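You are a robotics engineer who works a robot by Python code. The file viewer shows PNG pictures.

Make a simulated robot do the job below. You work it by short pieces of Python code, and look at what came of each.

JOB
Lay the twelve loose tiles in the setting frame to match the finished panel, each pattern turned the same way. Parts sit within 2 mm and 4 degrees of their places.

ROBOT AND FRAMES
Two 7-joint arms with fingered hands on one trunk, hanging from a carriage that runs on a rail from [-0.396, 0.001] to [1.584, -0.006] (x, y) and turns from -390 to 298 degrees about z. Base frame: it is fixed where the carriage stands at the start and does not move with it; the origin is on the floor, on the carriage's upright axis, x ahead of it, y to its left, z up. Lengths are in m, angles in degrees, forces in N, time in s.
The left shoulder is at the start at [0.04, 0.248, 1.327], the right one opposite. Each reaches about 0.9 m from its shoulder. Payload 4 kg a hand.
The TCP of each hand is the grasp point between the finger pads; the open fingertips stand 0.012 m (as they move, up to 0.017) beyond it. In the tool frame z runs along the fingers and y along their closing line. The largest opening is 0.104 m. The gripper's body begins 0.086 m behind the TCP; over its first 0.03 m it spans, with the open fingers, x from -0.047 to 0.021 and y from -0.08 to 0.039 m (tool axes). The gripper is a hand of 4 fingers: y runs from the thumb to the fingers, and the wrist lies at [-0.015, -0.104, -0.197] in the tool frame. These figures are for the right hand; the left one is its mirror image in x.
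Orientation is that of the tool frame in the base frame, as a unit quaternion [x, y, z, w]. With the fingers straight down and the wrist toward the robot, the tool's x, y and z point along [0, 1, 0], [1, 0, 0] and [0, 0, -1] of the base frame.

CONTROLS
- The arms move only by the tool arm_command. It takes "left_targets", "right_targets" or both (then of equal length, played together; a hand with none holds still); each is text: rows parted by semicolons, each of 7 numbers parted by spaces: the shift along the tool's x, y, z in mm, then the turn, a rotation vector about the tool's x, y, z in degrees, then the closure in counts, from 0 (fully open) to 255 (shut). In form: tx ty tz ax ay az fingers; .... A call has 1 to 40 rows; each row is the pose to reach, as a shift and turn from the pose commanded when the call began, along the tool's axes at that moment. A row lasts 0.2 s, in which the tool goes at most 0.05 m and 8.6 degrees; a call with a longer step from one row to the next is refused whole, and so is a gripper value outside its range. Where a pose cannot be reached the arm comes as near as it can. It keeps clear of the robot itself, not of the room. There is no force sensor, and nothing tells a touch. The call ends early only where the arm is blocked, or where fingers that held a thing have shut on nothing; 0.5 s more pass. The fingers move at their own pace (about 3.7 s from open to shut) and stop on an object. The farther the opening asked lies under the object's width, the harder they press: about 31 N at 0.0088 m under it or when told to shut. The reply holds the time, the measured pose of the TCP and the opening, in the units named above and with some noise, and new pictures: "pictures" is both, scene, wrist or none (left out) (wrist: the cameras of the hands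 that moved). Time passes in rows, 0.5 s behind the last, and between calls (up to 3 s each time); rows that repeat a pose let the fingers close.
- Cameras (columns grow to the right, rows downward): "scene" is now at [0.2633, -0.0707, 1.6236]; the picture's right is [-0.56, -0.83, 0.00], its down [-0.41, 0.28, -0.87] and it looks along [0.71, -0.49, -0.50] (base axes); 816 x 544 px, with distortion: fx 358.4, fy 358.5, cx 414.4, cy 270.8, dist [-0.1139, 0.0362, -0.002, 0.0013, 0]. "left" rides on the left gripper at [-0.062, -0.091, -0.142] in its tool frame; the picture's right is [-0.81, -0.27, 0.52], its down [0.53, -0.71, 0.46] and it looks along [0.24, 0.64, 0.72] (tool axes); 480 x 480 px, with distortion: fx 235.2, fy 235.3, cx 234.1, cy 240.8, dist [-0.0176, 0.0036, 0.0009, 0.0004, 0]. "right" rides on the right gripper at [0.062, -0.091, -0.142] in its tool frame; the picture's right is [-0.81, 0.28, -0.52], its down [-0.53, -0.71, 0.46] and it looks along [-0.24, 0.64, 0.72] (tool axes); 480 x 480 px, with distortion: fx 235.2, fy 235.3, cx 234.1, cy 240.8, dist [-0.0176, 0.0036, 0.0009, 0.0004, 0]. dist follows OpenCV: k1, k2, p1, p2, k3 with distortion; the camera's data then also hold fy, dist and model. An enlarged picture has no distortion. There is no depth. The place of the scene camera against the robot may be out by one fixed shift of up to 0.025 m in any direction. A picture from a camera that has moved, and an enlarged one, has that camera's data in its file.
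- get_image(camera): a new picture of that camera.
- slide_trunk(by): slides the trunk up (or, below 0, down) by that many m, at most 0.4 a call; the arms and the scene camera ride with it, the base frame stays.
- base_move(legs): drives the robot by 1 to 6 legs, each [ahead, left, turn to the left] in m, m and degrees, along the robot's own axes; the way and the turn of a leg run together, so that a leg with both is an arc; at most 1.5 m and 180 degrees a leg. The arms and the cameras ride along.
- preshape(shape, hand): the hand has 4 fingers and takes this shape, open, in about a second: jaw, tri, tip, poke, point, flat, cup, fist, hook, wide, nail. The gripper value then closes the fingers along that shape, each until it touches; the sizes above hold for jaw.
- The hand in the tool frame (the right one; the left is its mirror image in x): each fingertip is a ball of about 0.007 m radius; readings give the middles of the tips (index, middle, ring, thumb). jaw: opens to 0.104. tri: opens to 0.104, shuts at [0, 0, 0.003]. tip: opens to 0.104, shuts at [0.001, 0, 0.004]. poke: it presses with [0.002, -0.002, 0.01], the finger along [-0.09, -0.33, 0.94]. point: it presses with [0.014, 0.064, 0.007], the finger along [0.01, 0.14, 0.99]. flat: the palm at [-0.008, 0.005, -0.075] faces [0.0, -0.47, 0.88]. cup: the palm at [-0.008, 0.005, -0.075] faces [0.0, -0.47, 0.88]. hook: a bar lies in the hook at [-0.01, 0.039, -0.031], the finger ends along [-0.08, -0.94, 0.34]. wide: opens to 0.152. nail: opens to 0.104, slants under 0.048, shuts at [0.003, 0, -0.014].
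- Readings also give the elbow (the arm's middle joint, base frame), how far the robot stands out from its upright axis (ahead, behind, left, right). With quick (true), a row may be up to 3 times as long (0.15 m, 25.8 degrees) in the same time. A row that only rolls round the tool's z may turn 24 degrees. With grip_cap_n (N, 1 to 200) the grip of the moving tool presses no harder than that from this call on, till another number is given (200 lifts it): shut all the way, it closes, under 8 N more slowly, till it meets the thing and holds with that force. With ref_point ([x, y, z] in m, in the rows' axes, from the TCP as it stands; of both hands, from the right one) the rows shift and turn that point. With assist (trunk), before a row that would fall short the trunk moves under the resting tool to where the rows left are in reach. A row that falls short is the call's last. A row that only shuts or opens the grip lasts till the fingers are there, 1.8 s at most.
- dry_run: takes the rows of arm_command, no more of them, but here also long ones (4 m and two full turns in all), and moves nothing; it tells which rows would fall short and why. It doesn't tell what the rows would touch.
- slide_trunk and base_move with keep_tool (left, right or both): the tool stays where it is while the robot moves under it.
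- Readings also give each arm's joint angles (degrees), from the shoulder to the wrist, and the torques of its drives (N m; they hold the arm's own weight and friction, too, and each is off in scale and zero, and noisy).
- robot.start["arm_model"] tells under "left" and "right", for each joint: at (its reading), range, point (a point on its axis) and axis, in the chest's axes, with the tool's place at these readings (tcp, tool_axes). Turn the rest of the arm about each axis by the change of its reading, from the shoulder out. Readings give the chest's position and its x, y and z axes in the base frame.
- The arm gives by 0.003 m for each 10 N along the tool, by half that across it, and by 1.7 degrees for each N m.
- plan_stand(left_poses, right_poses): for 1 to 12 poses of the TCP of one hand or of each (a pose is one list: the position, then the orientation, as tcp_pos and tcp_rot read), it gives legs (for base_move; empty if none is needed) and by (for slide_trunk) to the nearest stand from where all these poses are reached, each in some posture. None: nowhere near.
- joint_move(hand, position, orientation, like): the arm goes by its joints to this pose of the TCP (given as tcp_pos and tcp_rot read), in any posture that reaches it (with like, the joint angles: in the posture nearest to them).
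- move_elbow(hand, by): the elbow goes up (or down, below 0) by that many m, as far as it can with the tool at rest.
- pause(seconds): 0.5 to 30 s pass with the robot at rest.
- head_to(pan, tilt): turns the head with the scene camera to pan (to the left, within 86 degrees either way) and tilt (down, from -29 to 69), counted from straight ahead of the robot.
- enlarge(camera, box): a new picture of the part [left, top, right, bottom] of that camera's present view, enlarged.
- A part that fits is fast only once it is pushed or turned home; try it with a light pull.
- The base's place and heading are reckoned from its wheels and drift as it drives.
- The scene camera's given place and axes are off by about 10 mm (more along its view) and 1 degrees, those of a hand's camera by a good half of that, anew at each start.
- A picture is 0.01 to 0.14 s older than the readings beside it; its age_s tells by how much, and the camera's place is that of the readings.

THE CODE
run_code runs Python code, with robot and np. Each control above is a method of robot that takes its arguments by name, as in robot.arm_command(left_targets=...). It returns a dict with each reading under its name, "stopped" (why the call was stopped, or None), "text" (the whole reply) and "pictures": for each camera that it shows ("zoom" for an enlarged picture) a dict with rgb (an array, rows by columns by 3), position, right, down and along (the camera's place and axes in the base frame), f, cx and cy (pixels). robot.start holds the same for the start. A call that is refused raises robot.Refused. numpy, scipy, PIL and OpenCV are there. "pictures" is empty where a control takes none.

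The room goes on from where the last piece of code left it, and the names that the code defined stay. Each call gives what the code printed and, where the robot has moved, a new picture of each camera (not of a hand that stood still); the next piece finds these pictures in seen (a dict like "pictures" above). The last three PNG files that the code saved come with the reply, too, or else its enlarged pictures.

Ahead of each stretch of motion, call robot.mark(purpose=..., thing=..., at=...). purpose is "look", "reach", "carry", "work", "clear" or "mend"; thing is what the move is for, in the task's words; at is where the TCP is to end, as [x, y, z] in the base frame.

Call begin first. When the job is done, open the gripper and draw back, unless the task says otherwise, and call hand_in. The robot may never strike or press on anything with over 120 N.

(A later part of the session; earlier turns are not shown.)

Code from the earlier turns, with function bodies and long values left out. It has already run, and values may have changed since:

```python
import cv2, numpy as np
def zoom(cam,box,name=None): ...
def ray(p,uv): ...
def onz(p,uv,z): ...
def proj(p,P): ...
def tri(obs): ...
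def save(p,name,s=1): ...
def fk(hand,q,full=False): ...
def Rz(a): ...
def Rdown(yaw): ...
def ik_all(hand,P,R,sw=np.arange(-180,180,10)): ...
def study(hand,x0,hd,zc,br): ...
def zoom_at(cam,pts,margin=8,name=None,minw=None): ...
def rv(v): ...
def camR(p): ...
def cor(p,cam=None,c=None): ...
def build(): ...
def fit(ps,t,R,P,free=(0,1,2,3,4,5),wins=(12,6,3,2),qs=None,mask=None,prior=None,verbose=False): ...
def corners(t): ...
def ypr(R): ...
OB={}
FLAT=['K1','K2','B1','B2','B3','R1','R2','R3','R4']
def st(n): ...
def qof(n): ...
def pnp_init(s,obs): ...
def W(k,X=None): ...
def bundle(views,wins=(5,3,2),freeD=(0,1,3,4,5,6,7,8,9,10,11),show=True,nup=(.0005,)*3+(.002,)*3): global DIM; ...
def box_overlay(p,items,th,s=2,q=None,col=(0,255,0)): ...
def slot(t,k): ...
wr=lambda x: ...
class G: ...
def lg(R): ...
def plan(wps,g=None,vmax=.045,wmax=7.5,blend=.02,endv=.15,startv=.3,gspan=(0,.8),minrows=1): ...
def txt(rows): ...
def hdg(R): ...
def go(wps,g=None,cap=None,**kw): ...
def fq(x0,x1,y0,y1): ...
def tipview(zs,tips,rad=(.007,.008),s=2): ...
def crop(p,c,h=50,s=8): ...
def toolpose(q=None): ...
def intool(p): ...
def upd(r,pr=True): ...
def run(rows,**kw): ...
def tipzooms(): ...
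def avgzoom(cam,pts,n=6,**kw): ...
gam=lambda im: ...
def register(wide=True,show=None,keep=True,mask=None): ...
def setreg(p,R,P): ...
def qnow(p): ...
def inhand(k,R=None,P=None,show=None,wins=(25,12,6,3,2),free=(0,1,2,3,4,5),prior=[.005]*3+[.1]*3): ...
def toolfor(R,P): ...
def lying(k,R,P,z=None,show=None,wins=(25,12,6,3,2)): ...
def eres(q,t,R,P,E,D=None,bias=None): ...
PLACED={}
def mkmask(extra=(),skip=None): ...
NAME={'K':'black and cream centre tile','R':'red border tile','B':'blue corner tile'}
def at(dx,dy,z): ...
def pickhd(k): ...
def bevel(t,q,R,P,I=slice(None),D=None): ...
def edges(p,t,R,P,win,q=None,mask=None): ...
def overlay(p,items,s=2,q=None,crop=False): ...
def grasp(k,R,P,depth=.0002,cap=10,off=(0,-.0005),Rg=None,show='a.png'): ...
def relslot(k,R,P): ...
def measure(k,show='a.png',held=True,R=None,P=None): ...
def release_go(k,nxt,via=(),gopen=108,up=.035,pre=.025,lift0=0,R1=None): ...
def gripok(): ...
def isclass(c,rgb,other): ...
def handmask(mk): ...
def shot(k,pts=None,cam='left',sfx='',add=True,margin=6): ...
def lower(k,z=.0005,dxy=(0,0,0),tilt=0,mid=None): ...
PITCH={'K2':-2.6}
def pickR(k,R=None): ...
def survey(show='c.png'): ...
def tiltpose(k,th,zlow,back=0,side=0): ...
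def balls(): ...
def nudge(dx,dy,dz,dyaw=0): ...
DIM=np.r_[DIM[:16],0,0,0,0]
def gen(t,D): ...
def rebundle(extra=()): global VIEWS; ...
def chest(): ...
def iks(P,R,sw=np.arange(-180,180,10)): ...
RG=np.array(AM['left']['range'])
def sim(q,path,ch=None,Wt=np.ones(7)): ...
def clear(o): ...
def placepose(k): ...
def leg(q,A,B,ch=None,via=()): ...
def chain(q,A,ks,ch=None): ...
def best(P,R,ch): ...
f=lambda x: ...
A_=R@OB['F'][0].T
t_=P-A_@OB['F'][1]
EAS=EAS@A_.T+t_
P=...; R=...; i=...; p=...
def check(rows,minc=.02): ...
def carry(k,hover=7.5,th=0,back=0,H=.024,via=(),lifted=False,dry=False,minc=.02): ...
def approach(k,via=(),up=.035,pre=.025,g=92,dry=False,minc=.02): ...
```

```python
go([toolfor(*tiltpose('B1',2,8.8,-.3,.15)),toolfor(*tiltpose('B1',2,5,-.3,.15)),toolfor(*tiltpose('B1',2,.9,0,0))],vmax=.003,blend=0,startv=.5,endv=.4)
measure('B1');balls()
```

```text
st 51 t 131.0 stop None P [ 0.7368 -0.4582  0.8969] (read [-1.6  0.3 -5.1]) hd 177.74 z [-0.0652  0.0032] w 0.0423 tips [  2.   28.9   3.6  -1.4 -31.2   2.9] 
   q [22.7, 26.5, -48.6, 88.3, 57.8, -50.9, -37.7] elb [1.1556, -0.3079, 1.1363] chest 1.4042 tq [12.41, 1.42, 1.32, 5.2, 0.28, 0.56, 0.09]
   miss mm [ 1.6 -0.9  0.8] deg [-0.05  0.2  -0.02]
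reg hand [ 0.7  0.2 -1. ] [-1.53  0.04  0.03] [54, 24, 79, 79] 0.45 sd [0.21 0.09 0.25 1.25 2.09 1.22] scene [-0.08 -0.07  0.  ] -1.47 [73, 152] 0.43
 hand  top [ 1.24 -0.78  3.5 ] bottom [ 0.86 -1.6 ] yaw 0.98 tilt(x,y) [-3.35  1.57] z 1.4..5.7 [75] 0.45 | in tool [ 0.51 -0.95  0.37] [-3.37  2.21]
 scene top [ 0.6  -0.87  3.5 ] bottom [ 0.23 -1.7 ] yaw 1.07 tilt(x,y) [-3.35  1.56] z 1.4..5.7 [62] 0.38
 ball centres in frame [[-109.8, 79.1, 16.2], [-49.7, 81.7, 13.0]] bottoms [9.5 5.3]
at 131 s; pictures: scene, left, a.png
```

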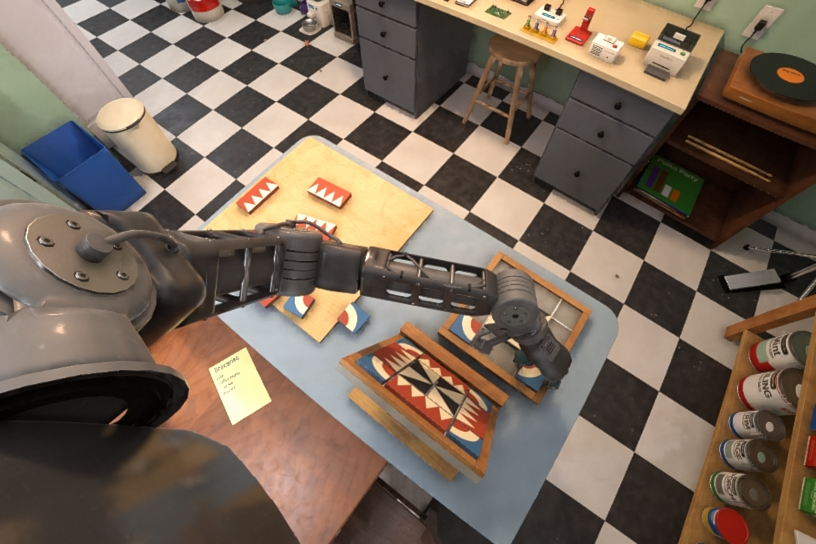

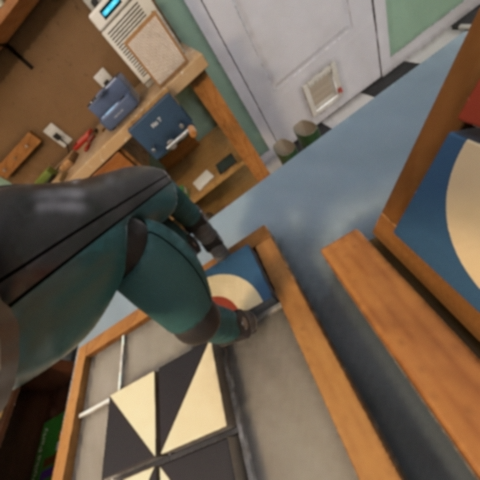

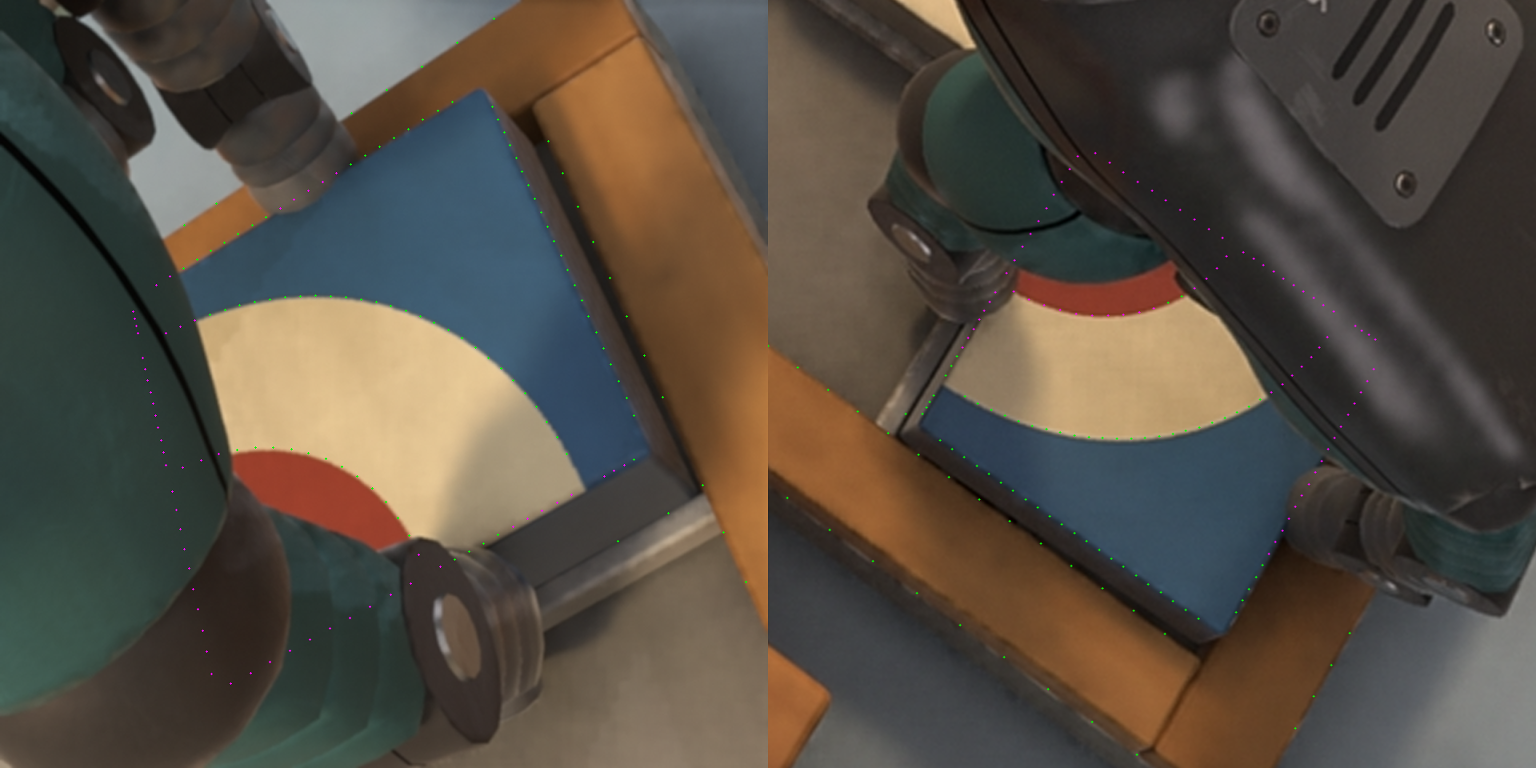

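```python
nudge(-.5,1.3,0,-.4);measure('B1');balls()
```

```text
st 52 t 131.6 stop None P [ 0.7361 -0.4572  0.8969] (read [-0.8  0.9 -4.9]) hd 177.25 z [-0.0674  0.0021] w 0.0422 tips [  2.   28.9   3.6   0.6 -30.6   2.8] 
   q [22.7, 26.6, -48.7, 88.4, 58.2, -50.8, -38.3] elb [1.1556, -0.3079, 1.1363] chest 1.4042 tq [12.34, 2.24, 0.94, 4.81, 0.58, 0.18, -0.03]
   miss mm [ 0.5 -0.1 -0.9] deg [-0.05  0.15 -0.1 ]
reg hand [-0.   0.1 -0.7] [-1.62  0.06 -0.01] [54, 23, 76, 74] 0.5 sd [0.22 0.11 0.27 1.3  2.07 1.38] scene [-0.11 -0.02  0.  ] -1.44 [65, 150] 0.43
 hand  top [ 1.38 -0.06  3.64] bottom [ 0.96 -0.08] yaw 0.56 tilt(x,y) [-0.09  1.74] z 2.9..4.4 [75] 0.43 | in tool [ 0.72 -1.24 -0.02] [-0.01  2.13]
 scene top [ 0.73 -0.22  3.64] bottom [ 0.31 -0.24] yaw 0.45 tilt(x,y) [-0.08  1.74] z 2.9..4.4 [59] 0.36
 ball centres in frame [[-109.9, 80.2, 16.1], [-50.5, 80.5, 12.8]] bottoms [9.4 5.1]
at 132 s; pictures: scene, a.png
```

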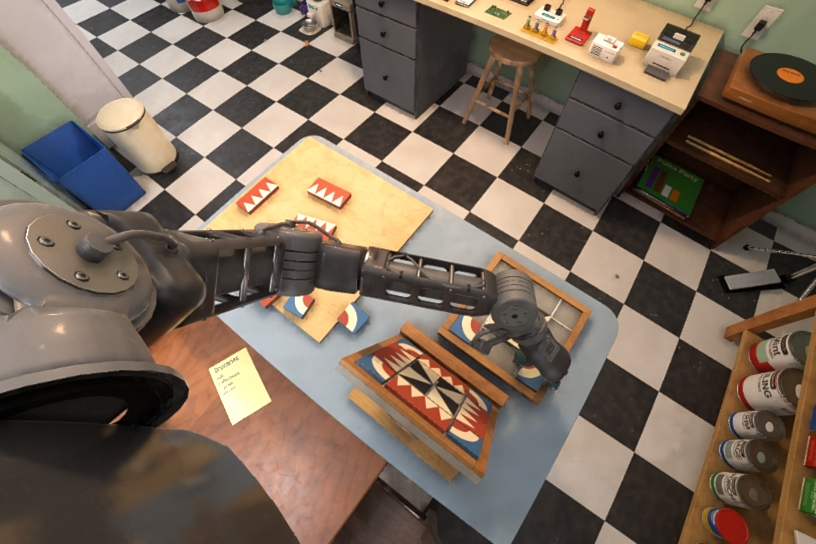

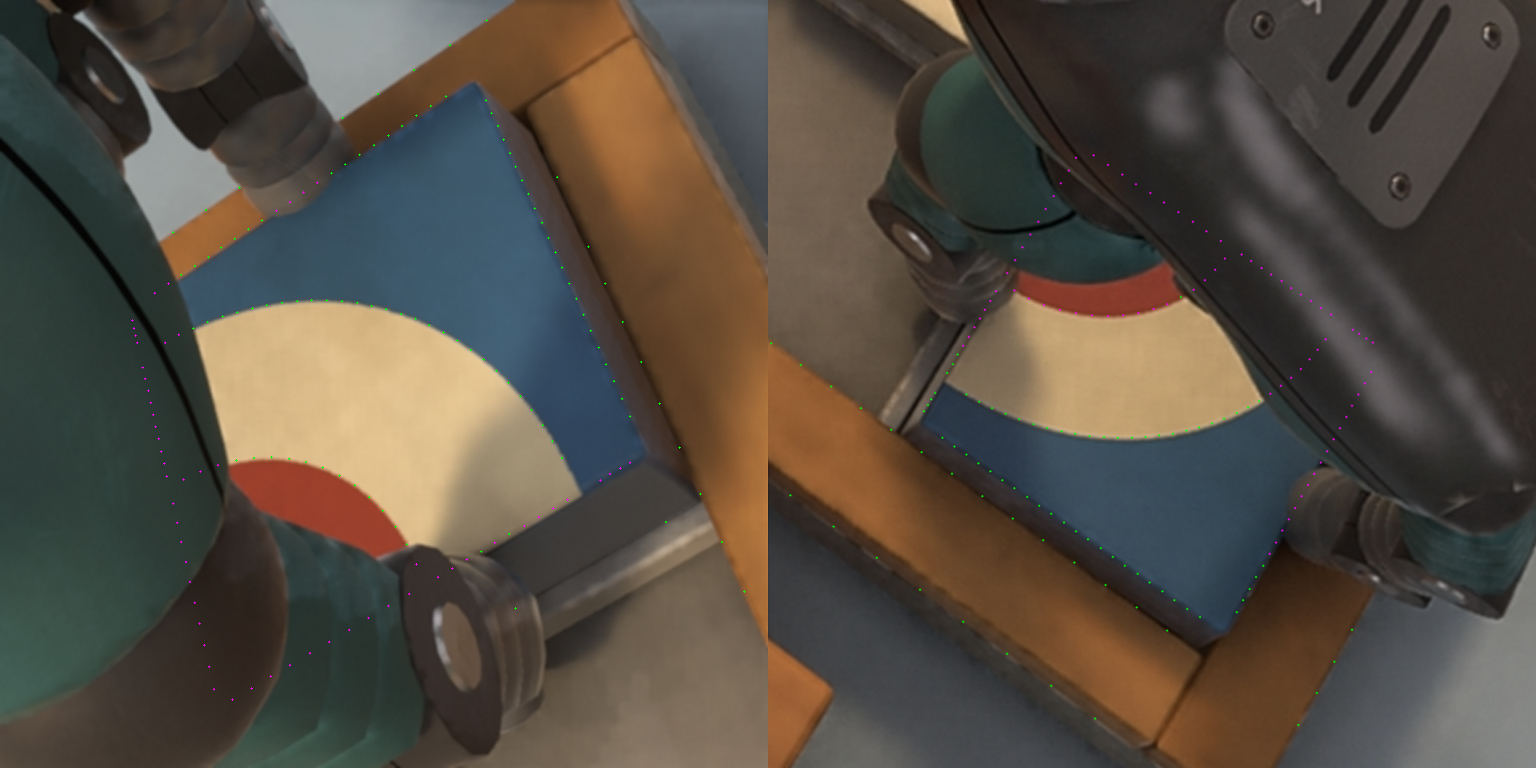

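```python
nudge(-.6,0,-1.2,-.3);measure('B1');balls()
def zlow(k): return (((corners(k[0])-[0,0,DIM[2]])@G.tR.T+G.tP)[:,2].min()-OB['F'][1][2])*1000
if zlow('B1')<2.2: print(release_go('B1',None,gopen=112))
```

```text
st 53 t 132.1 stop None P [ 0.7357 -0.4571  0.8968] (read [-0.7  0.9 -4.9]) hd 177.27 z [-0.0692  0.0035] w 0.0422 tips [  2.   28.9   3.6   0.6 -30.6   2.8] 
   q [22.6, 26.6, -48.6, 88.3, 58.4, -50.7, -38.4] elb [1.1556, -0.3079, 1.1363] chest 1.4043 tq [11.72, 2.47, 1.14, 3.79, 0.22, 0.26, -0.07]
   miss mm [0.4 0.3 0.4] deg [0.13 0.09 0.22]
reg hand [ 0.   0.1 -0.6] [-1.65  0.06 -0.01] [53, 24, 72, 75] 0.48 sd [0.22 0.1  0.26 1.3  1.98 1.35] scene [-0.05  0.03  0.  ] -1.45 [67, 153] 0.44
 hand  top [ 1.13 -0.27  3.25] bottom [ 0.64 -0.2 ] yaw 0.04 tilt(x,y) [0.31 2.  ] z 2.2..4.3 [75] 0.44 | in tool [ 0.99 -1.43  0.13] [0.32 1.97]
 scene top [ 0.62 -0.39  3.25] bottom [ 0.13 -0.32] yaw 0.02 tilt(x,y) [0.31 2.  ] z 2.2..4.3 [58] 0.4
 ball centres in frame [[-110.4, 80.3, 15.9], [-50.9, 80.6, 12.6]] bottoms [9.2 4.9]
at 132 s; pictures: scene, a.png
```

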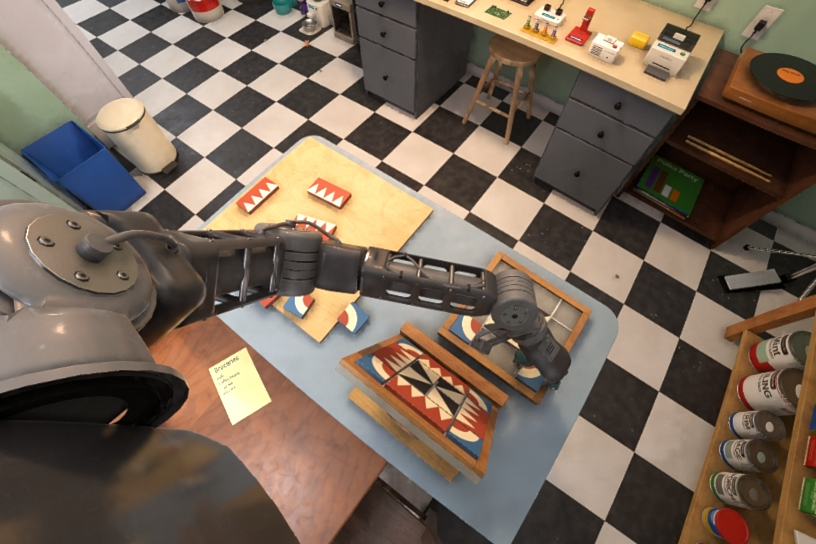

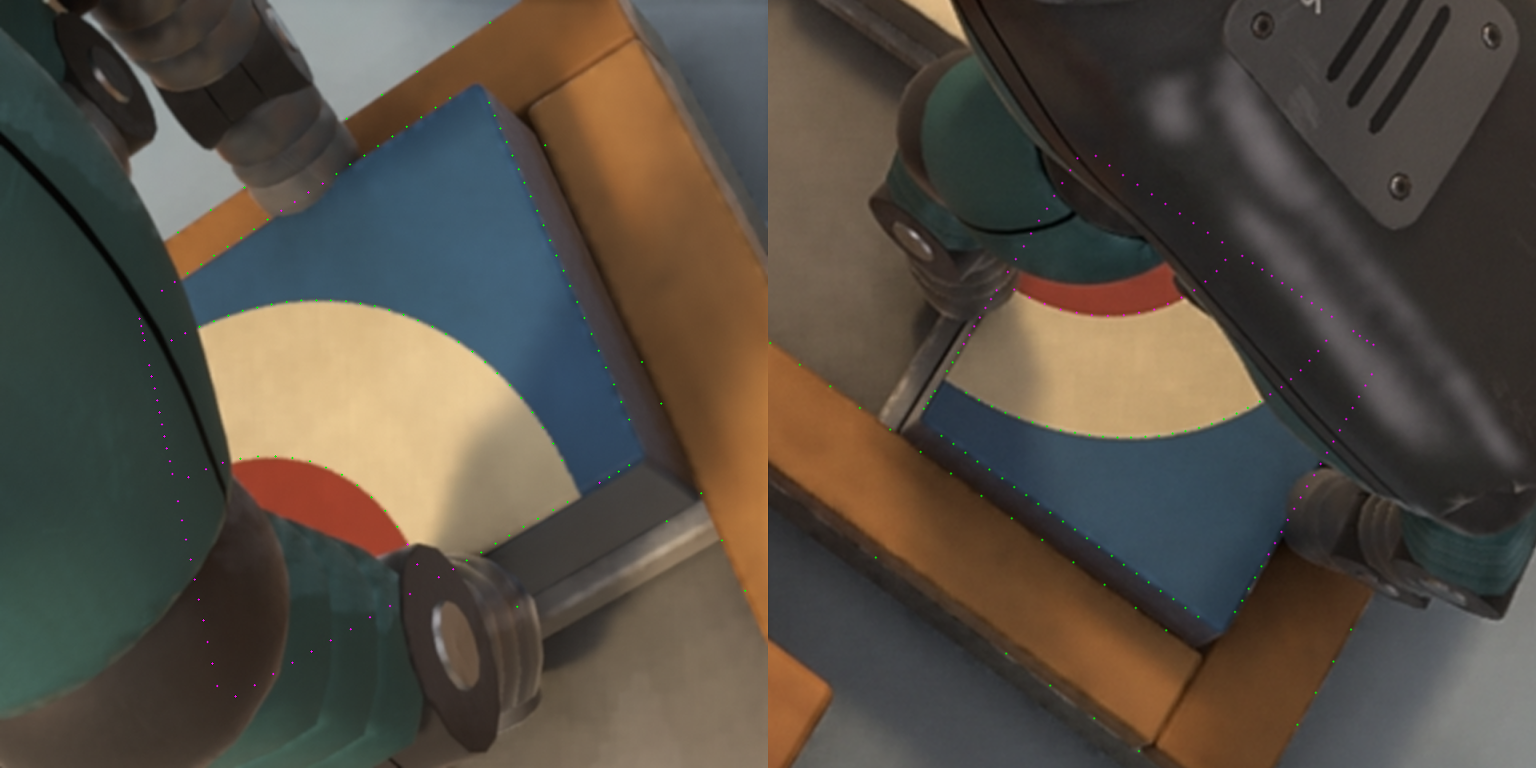

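```python
print(release_go('B1',None,gopen=112))
PITCH['B4']=-1.3
approach('B4',dry=True,via=[([1.07,-.47,.935],Rdown(-181.5))])
approach('B4',dry=True,via=[([1.12,-.45,.935],Rdown(-181.5))])
for pre in (0,.025,.04):
    Rg=pickR('B4');Pp=OB['B4'][1]-Rg@[0,0,pre]
    for nm,X in dict(knuckle=[-.02,.05,-.08],index=[-.01,.06,-.04],back=[-.025,.02,-.125],cam=[-.062,-.091,-.15],wrist=[.015,-.104,-.197]).items():
        Y=Pp+Rg@X;print(pre,nm,Y.round(3),np.linalg.norm(EAS-Y,axis=1).min().round(3))
```

```text
st 54 t 133.4 stop None P [ 0.7354 -0.4577  0.8945] (read [-0.4  2.2 -4.4]) hd 177.19 z [-0.0669  0.0024] w 0.0617 tips [  0.1  38.2   3.7  -0.8 -37.9   3.1] 
   q [22.7, 26.4, -48.8, 88.0, 58.3, -50.7, -38.5] elb [1.1569, -0.3078, 1.1338] chest 1.4041 tq [13.7, 1.58, 1.95, 5.14, 0.41, 0.42, 0.09]
   miss mm [-0.1 -0.3 -2.8] deg [-0.01 -0.14 -0.21]
reg hand [-0.4 -0.8 -0.8] [-1.6  -0.    0.04] [47, 22, 75, 75] 0.46 sd [0.24 0.11 0.3  1.44 2.09 1.44] scene [-0.06  0.02  0.  ] -1.48 [65, 157] 0.45
 hand  top [ 1.15 -0.1   0.75] bottom [ 1.27 -0.12] yaw 0.03 tilt(x,y) [-0.09 -0.51] z 0.5..1.0 [80] 0.4 | in tool [ 1.2  -1.35  0.58] [-0.03  4.31]
 scene top [ 0.47 -0.33  0.75] bottom [ 0.6  -0.35] yaw -0.04 tilt(x,y) [-0.09 -0.51] z 0.5..1.0 [58] 0.33
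True
sim q [-24.  89. -34. 123.  72. -22. -38.] margin 20 j4 max q6 -21 max q2 91 clear (0.039, 'wrist') elb [ 1.39 -0.27  1.38] rows 14
sim q [-34.  89. -23. 123.  72. -22. -38.] margin 20 j4 max q6 -19 max q2 94 clear (0.039, 'wrist') elb [ 1.39 -0.27  1.38] rows 14
0 knuckle [ 1.038 -0.323  0.955] 0.038
0 index [ 1.035 -0.332  0.914] 0.034
0 back [ 1.06  -0.319  1.005] 0.059
0 cam [ 1.166 -0.285  1.049] 0.162
0 wrist [ 1.169 -0.362  1.097] 0.191
0.025 knuckle [ 1.034 -0.323  0.98 ] 0.032
0.025 index [ 1.031 -0.332  0.938] 0.031
0.025 back [ 1.056 -0.319  1.029] 0.058
0.025 cam [ 1.162 -0.285  1.074] 0.158
0.025 wrist [ 1.164 -0.362  1.122] 0.193
0.04 knuckle [ 1.031 -0.323  0.994] 0.031
0.04 index [ 1.028 -0.332  0.953] 0.027
0.04 back [ 1.053 -0.319  1.044] 0.06
0.04 cam [ 1.159 -0.285  1.088] 0.157
0.04 wrist [ 1.161 -0.362  1.136] 0.195
at 133 s; pictures: scene, left, b.png
```

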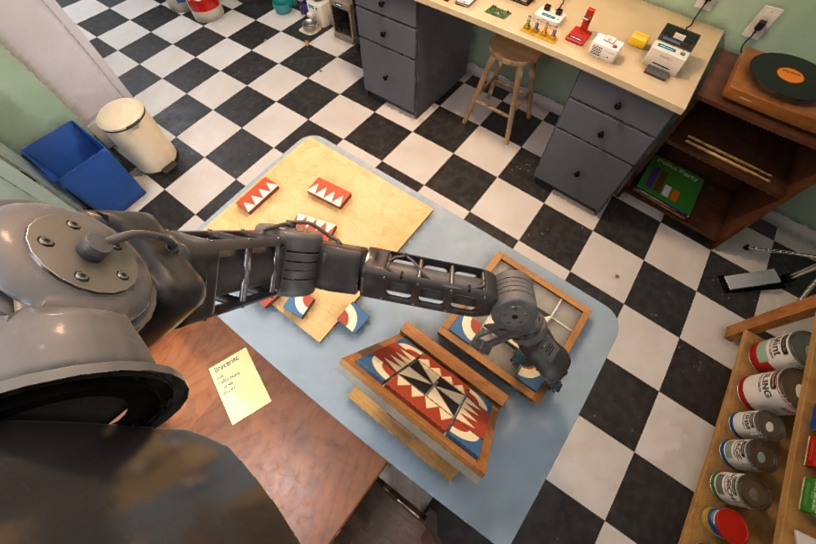

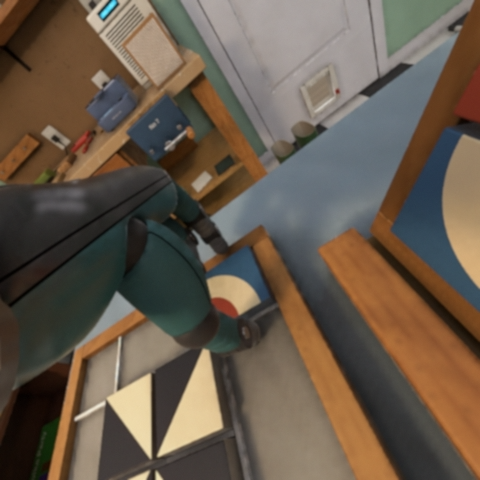

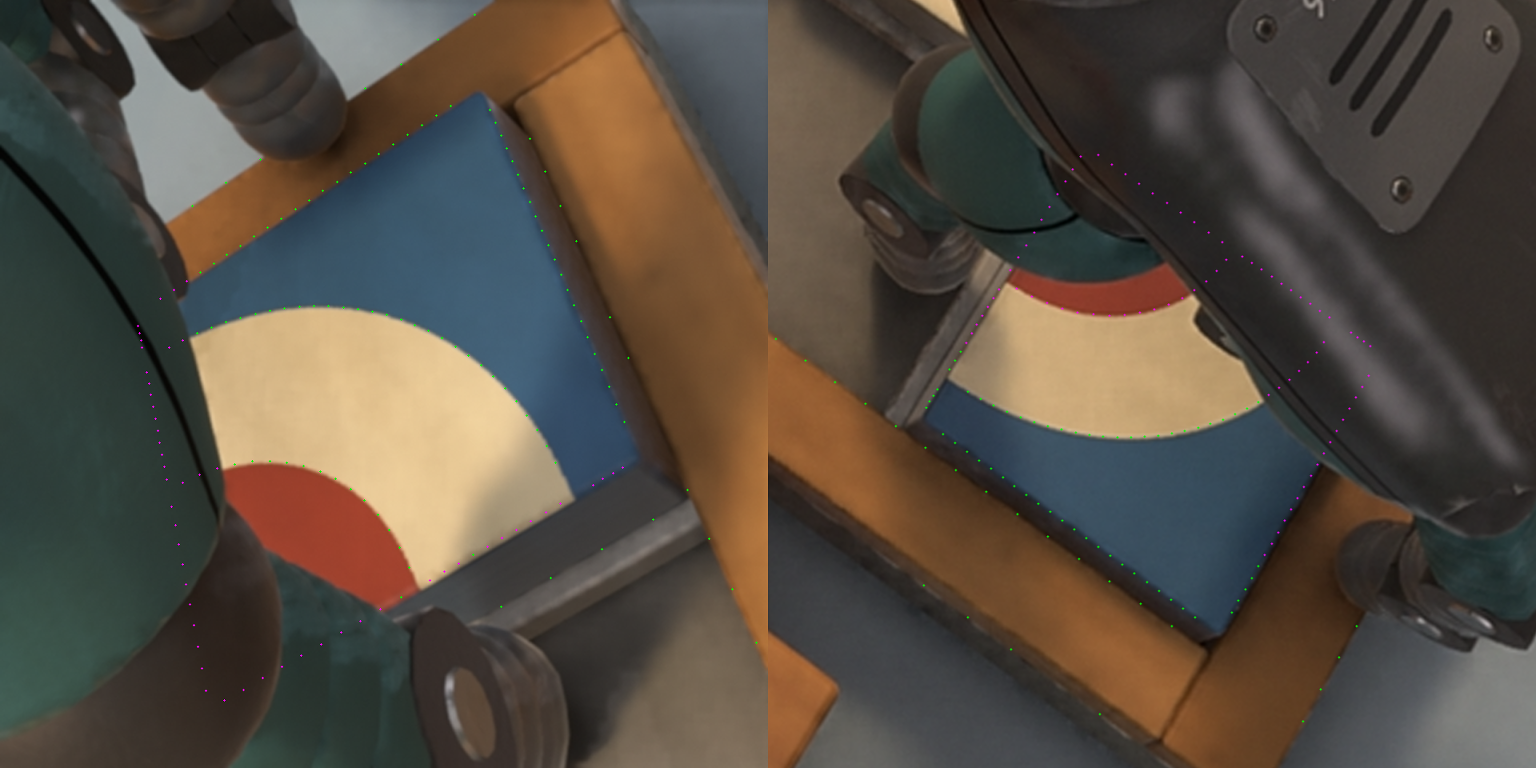

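```python
import inspect
print({k:(OB[k][1].round(4),ypr(OB[k][0])) for k in OB if k not in PLACED})
```

```text
{'B3': (array([ 1.2172, -0.2971,  0.8888]), array([8.28, 0.  , 0.  ])), 'B4': (array([ 1.1011, -0.344 ,  0.8849]), array([178.45,   0.06, -11.39])), 'R1': (array([ 1.5108, -0.4458,  0.8888]), array([-90.15,   0.  ,   0.  ])), 'R2': (array([ 1.3644, -0.5595,  0.8888]), array([-174.25,    0.  ,    0.  ])), 'R3': (array([ 1.3246, -0.4564,  0.8888]), array([17.24,  0.  ,  0.  ])), 'R4': (array([ 1.3182, -0.2753,  0.8888]), array([-6.54,  0.  ,  0.  ])), 'F': (array([ 0.8146, -0.5412,  0.8799]), array([-1.52,  0.  ,  0.  ])), 'K4b': (array([ 1.0596, -0.5048,  0.8794]), array([-129.94,    0.  ,    0.  ])), 'K4c': (array([ 1.0603, -0.504 ,  0.8797]), array([-128.99,    0.  ,    0.  ])), 'K4d': (array([ 1.06  , -0.5046,  0.8796]), array([-128.78,    0.  ,    0.  ]))}
at 133 s; pictures: none, as the robot has not moved
```

```python
print(G.P,G.g)
approach('B4',via=[([1.12,-.45,.935],Rdown(-181.5))],dry=True)
r=robot.get_image(camera='scene');save(r['pictures']['scene']['rgb'],'a.png',1.5)
```

```text
[ 0.7357 -0.457   0.8953] 112
sim q [-34.  89. -23. 123.  72. -22. -38.] margin 20 j4 max q6 -19 max q2 94 clear (0.039, 'wrist') elb [ 1.39 -0.27  1.38] rows 14
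at 133 s; pictures: scene, a.png
```

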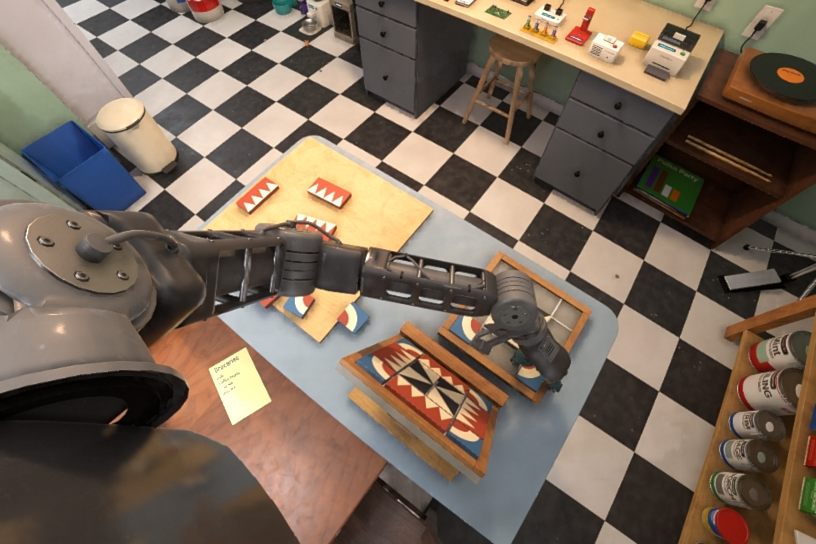

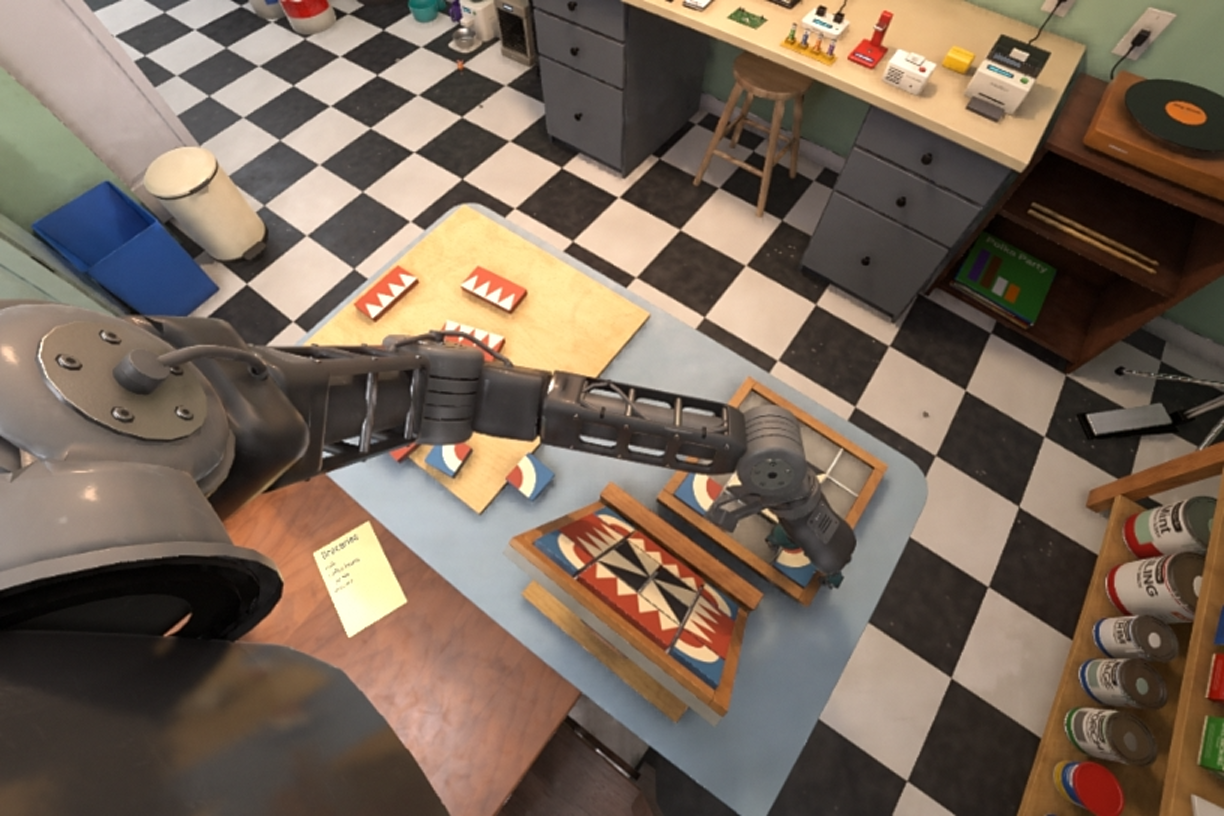

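```python
k='B4';Rg=pickR(k);Pp=OB[k][1]-Rg@[0,0,.025]
Rs,Ps=slot('B',2);Re=Rdown(-181.5)
path=[(G.P,G.R),(G.P+[0,0,.035],G.R),(np.array([1.12,-.45,.935]),Re),(Pp+[0,0,.012],Rg),(OB[k][1],Rg),(OB[k][1]+[0,0,.04],Rg),(np.array([1.10,-.47,.93]),Re),(Ps+[0,0,.03],Re),(Ps,Re)]
q=G.r['left_joint angles']
for a,b in zip(path[:-1],path[1:]):
    o=sim(q,[a,b]);q=o[-1][0];print(q.round(0),o[-1][1][3].round(2),clear(o))
print(RG)
print(Rg.round(2))
```

```text
[ 24.  28. -48.  93.  58. -54. -35.] [ 1.16 -0.31  1.14] (0.065, 'fore')
[-25.  88. -21. 106. 126. -32. -90.] [ 1.39 -0.27  1.37] (0.078, 'fore')
[-35.  93. -23. 125.  73. -19. -36.] [ 1.38 -0.28  1.39] (0.04, 'wrist')
[-34.  82. -22. 119.  73. -26. -45.] [ 1.39 -0.25  1.34] (0.037, 'wrist')
[-37.  96. -22. 125.  74. -17. -35.] [ 1.38 -0.29  1.41] (0.038, 'wrist')
[-21.  75. -14. 103. 108. -43. -78.] [ 1.38 -0.25  1.31] (0.049, 'wrist')
[ 44.  15. -44.  51.  70. -59. -59.] [ 1.06 -0.38  1.19] (0.097, 'upper')
[ 44.  12. -43.  44.  71. -56. -64.] [ 1.04 -0.37  1.19] (0.09, 'upper')
[[ -66.  170.]
 [ -23.  147.]
 [-147.  147.]
 [   2.  144.]
 [-164.  164.]
 [-115.  115.]
 [-172.  172.]]
[[-0.03 -0.98  0.18]
 [-1.    0.03  0.  ]
 [-0.01 -0.18 -0.98]]
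at 133 s; pictures: none, as the robot has not moved
```

```python
ok=approach('B4',via=[([1.11,-.455,.935],Rdown(-181.5))]);print(ok)
survey('c.png')
```

```text
sim q [-29.  89. -28. 123.  72. -22. -38.] margin 20 j4 max q6 -20 max q2 93 clear (0.039, 'wrist') elb [ 1.39 -0.27  1.38] rows 14
st 55 t 136.7 stop None P [ 1.096  -0.347   0.9091] (read [ 1.5  2.4 -5. ]) hd 178.40 z [ 0.1791 -0.0004] w 0.0662 tips [  0.1  39.6   4.2   0.1 -41.2   3.5] 
   q [-28.1, 89.0, -28.9, 123.6, 71.1, -22.5, -37.0] elb [1.3892, -0.2718, 1.3731] chest 1.4042 tq [6.15, 12.41, 1.41, 2.21, 0.4, 0.28, 0.02]
   miss mm [-0.7 -3.  -0.4] deg [-0.11 -0.22 -0.04]
tile B4 [ 1.0999 -0.3446  0.8843] [178.44  -0.32 -11.26] [119] 0.2 sd [0.11 0.09 0.29 3.65 3.05 1.56] | in tool [-2.37  0.7  25.1 ] normal deg [-0.27  0.96] yaw -0.01
True
frame [-0.17 -0.08  0.  ] -1.52 0.36
K4 top [0.25 0.39 0.  ] bottom  yaw -0.03 [99] 0.24 | free: dz -3.1 tilt [-0.4 -0.4]
K1 top [-0.21  0.37  0.  ] bott yaw 0.01 [96] 0.11 | free: dz 1.2 tilt [ 0.5 -0.1]
K3 top [ 0.15 -0.56  0.  ] bott yaw -0.04 [116] 0.73 | free: dz 8.7 tilt [1.3 0.4]
K2 top [0.08 0.09 0.  ] bottom  yaw 0.03 [96] 0.84 | free: dz 8.4 tilt [ 2.2 -0.9]
B2 top [-0.5 -0.6  0. ] bottom  yaw -0.11 [138] 0.38 | free: dz -2.7 tilt [-0.3  0.5]
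B1 top [ 0.4  -0.44  0.  ] bott yaw -0.13 [138] 0.33 | free: dz -1.2 tilt [-0.  -0.7]
at 137 s; pictures: scene, left, a.png, c.png
```

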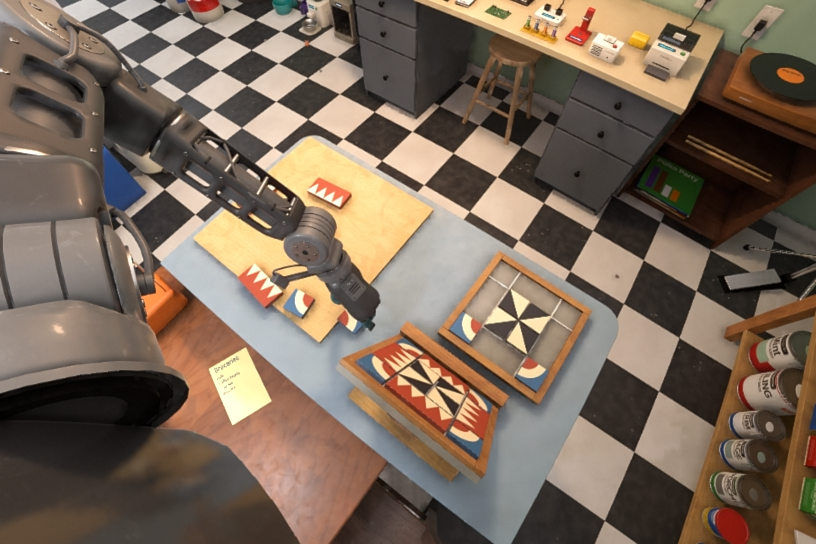

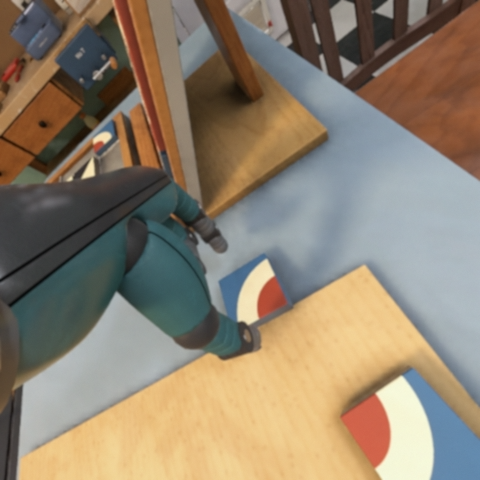

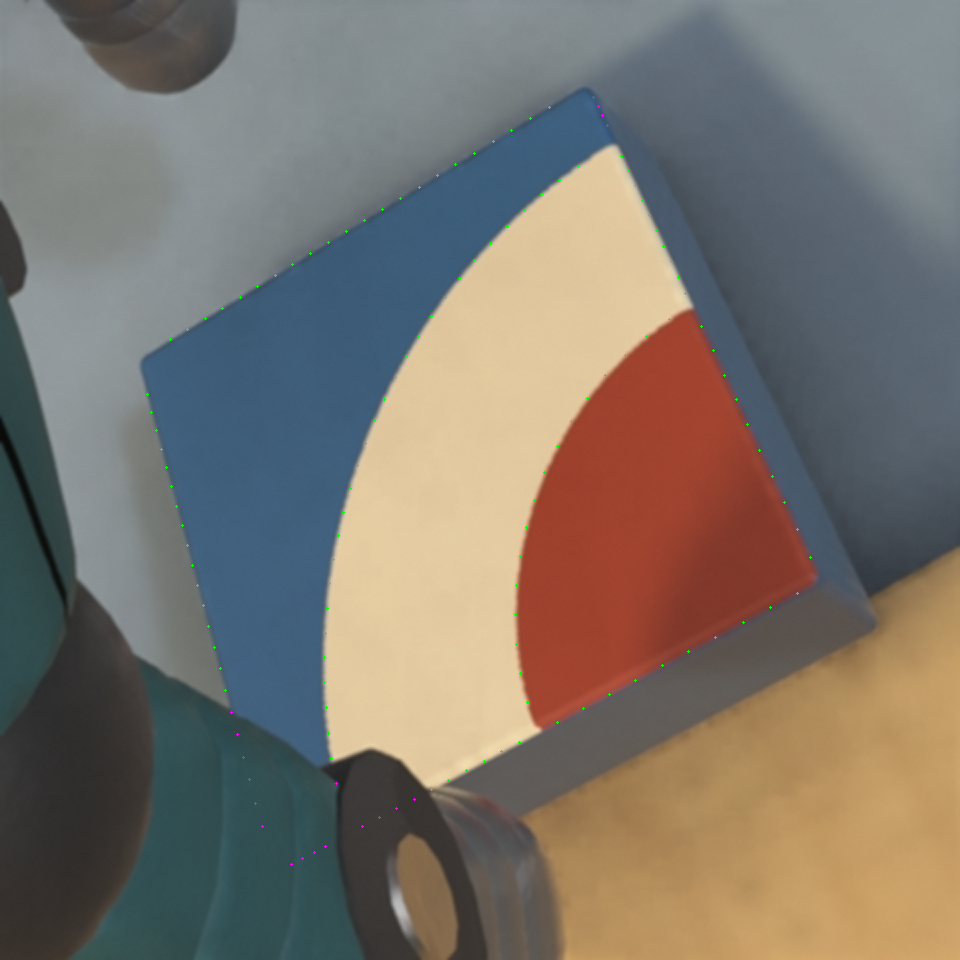

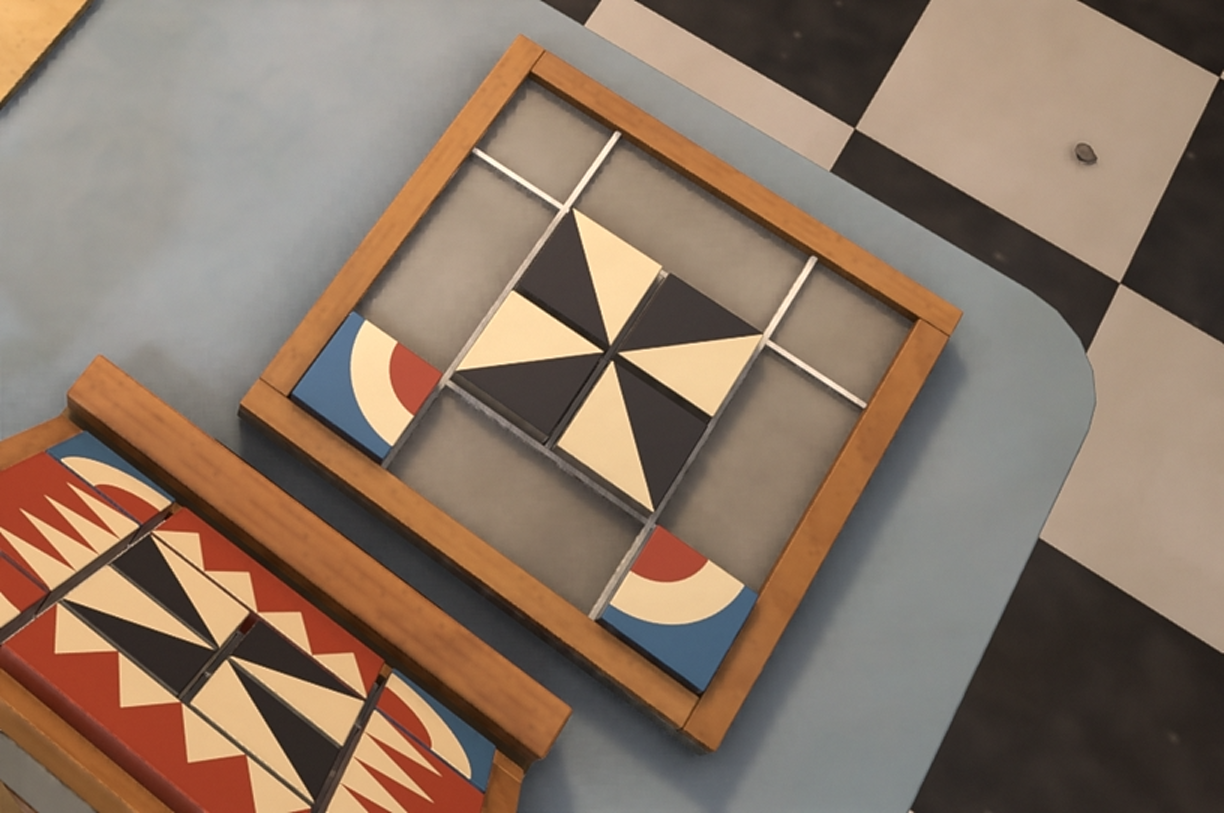

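```python
grasp('B4',G.tR,G.tP,depth=-.0006,off=(0,-.0013),show='b.png')
if gripok():
    carry('B4',hover=9,th=2,back=0,via=[([1.095,-.46,.93],Rdown(-181.5))],dry=True)
```

```text
st 56 t 139.5 stop None P [ 1.0976 -0.3428  0.8852] (read [ 0.5  0.6 -5.1]) hd 178.43 z [ 0.1736 -0.0044] w 0.045 tips [ -0.8  26.9   3.6  -0.1 -32.2   3. ] 
   q [-27.7, 83.3, -29.9, 120.3, 69.6, -23.8, -40.4] elb [1.3882, -0.2598, 1.3447] chest 1.4042 tq [4.93, 12.02, 1.3, 2.91, 0.25, 0.36, 0.1]
   miss mm [-0.9  1.8  0.6] deg [ 0.02 -0.03  0.03]
tile B4 [ 1.0998 -0.3439  0.8843] [177.97  -0.17 -10.88] [76] 0.16 sd [0.19 0.13 0.41 5.13 3.9  2.32] | in tool [ 1.09 -2.11  1.35] normal deg [0.11 0.88] yaw 0.48
sim q [ 43.  15. -44.  48.  74. -55. -64.] margin 18 j4 max q6 -19 max q2 94 clear (0.036, 'wrist') elb [ 1.06 -0.37  1.19] rows 18
at 139 s; pictures: scene, left, b.png
```

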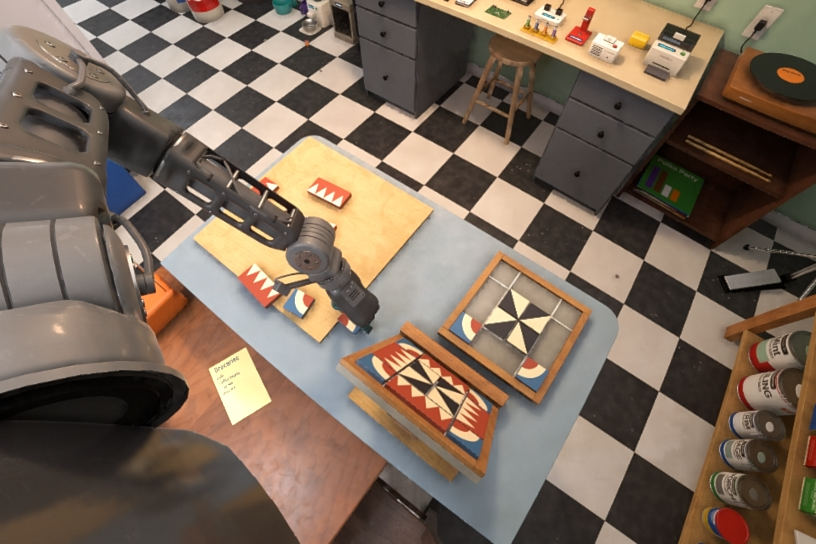

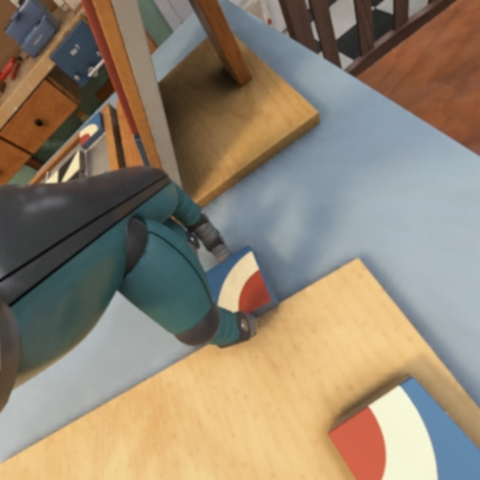

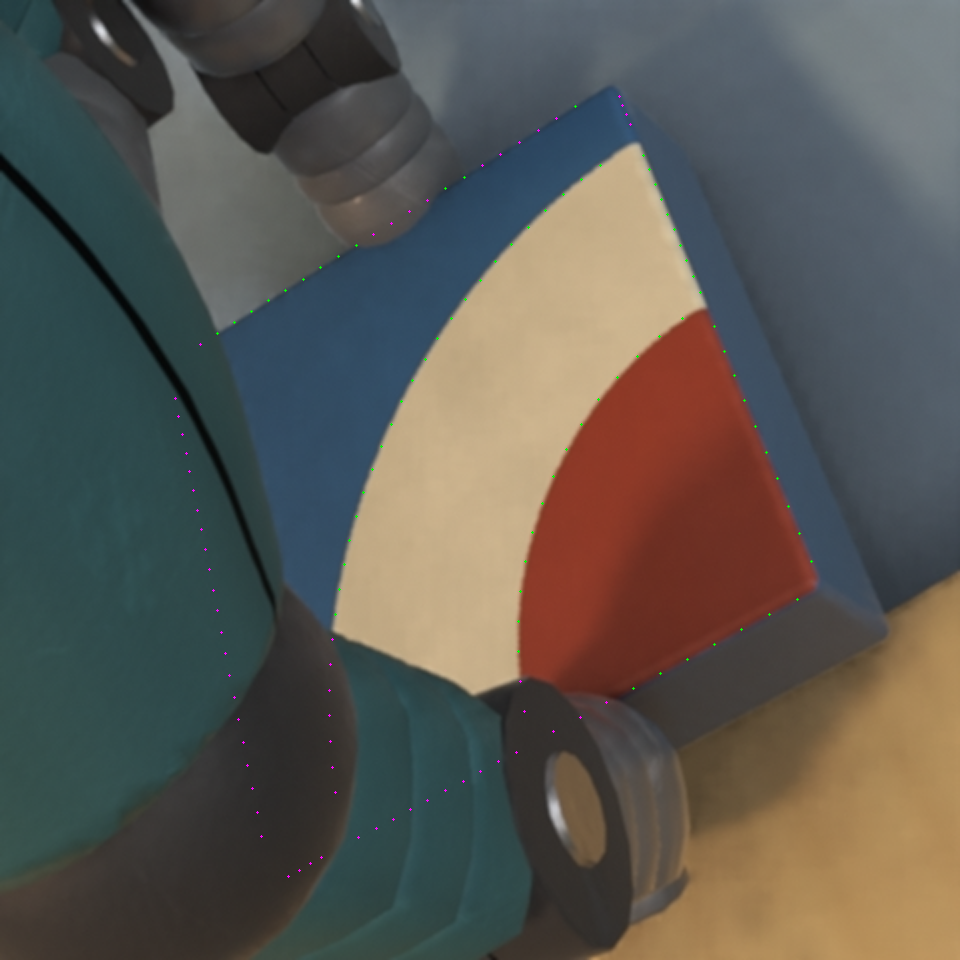

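```python
robot.mark(purpose='carry',thing=NAME['B'],at=toolfor(*tiltpose('B4',2,0))[0].tolist())
go([(G.P+[0,0,.008],G.R)],vmax=.01,endv=.5)
inhand('B4',show='b.png')
if gripok() and G.hP[2]<.0018:
    if carry('B4',hover=9,th=2,back=0,via=[([1.095,-.46,.93],Rdown(-181.5))]):
        measure('B4');balls()
```

```text
st 57 t 140.2 stop None P [ 1.0989 -0.3436  0.892 ] (read [-0.8  1.7 -4. ]) hd 178.50 z [ 0.1734 -0.0062] w 0.0449 tips [ -0.8  26.9   3.6  -0.1 -32.2   3. ] 
   q [-28.1, 85.3, -29.6, 121.5, 69.6, -22.9, -39.0] elb [1.3889, -0.2622, 1.3556] chest 1.4042 tq [5.06, 11.51, 1.26, 2.68, 0.45, 0.35, 0.01]
   miss mm [ 1.3 -0.9 -1.3] deg [-0.11  0.01  0.05]
tile B4 [ 1.1012 -0.3447  0.891 ] [177.9    0.23 -10.8 ] [81] 0.2 sd [0.19 0.13 0.4  4.76 3.74 2.27] | in tool [ 1.04 -2.13  1.4 ] normal deg [0.61 0.8 ] yaw 0.63
sim q [ 43.  15. -45.  49.  74. -54. -63.] margin 19 j4 max q6 -18 max q2 95 clear (0.039, 'wrist') elb [ 1.06 -0.37  1.19] rows 18
st 58 t 144.2 stop None P [ 0.7281 -0.618   0.9075] (read [ 0.6  1.6 -5.2]) hd 179.04 z [-0.0508 -0.0078] w 0.0421 tips [ -0.8  26.9   3.6  -1.  -31.9   3.8] 
   q [42.0, 14.8, -43.6, 50.6, 72.3, -55.1, -61.5] elb [1.0634, -0.3714, 1.1828] chest 1.4042 tq [18.68, 1.54, 1.41, 5.55, 0.69, 0.37, 0.1]
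   miss mm [-1.8  1.   2.3] deg [ 0.09  0.1  -0.07]
reg hand [-0.3 -0.9  0.1] [-1.55 -0.15 -0.06] [30, 80, 79, 78] 0.36 sd [0.16 0.11 0.21 1.56 2.35 1.32] scene [-0.13 -0.04  0.  ] -1.57 [94, 259] 0.34
 hand  top [-0.79  1.83 11.63] bottom [-1.2   1.92] yaw 0.86 tilt(x,y) [0.39 1.68] z 10.7..12.5 [74] 0.28 | in tool [ 0.89 -2.3   1.7 ] [0.74 1.28]
 scene top [-1.14  1.71 11.63] bottom [-1.55  1.8 ] yaw 0.93 tilt(x,y) [0.38 1.68] z 10.7..12.5 [68] 0.26
 ball centres in frame [[-111.0, -77.8, 25.2], [-52.3, -77.0, 22.0]] bottoms [18.5 14.3]
at 144 s; pictures: scene, left, b.png, a.png
```

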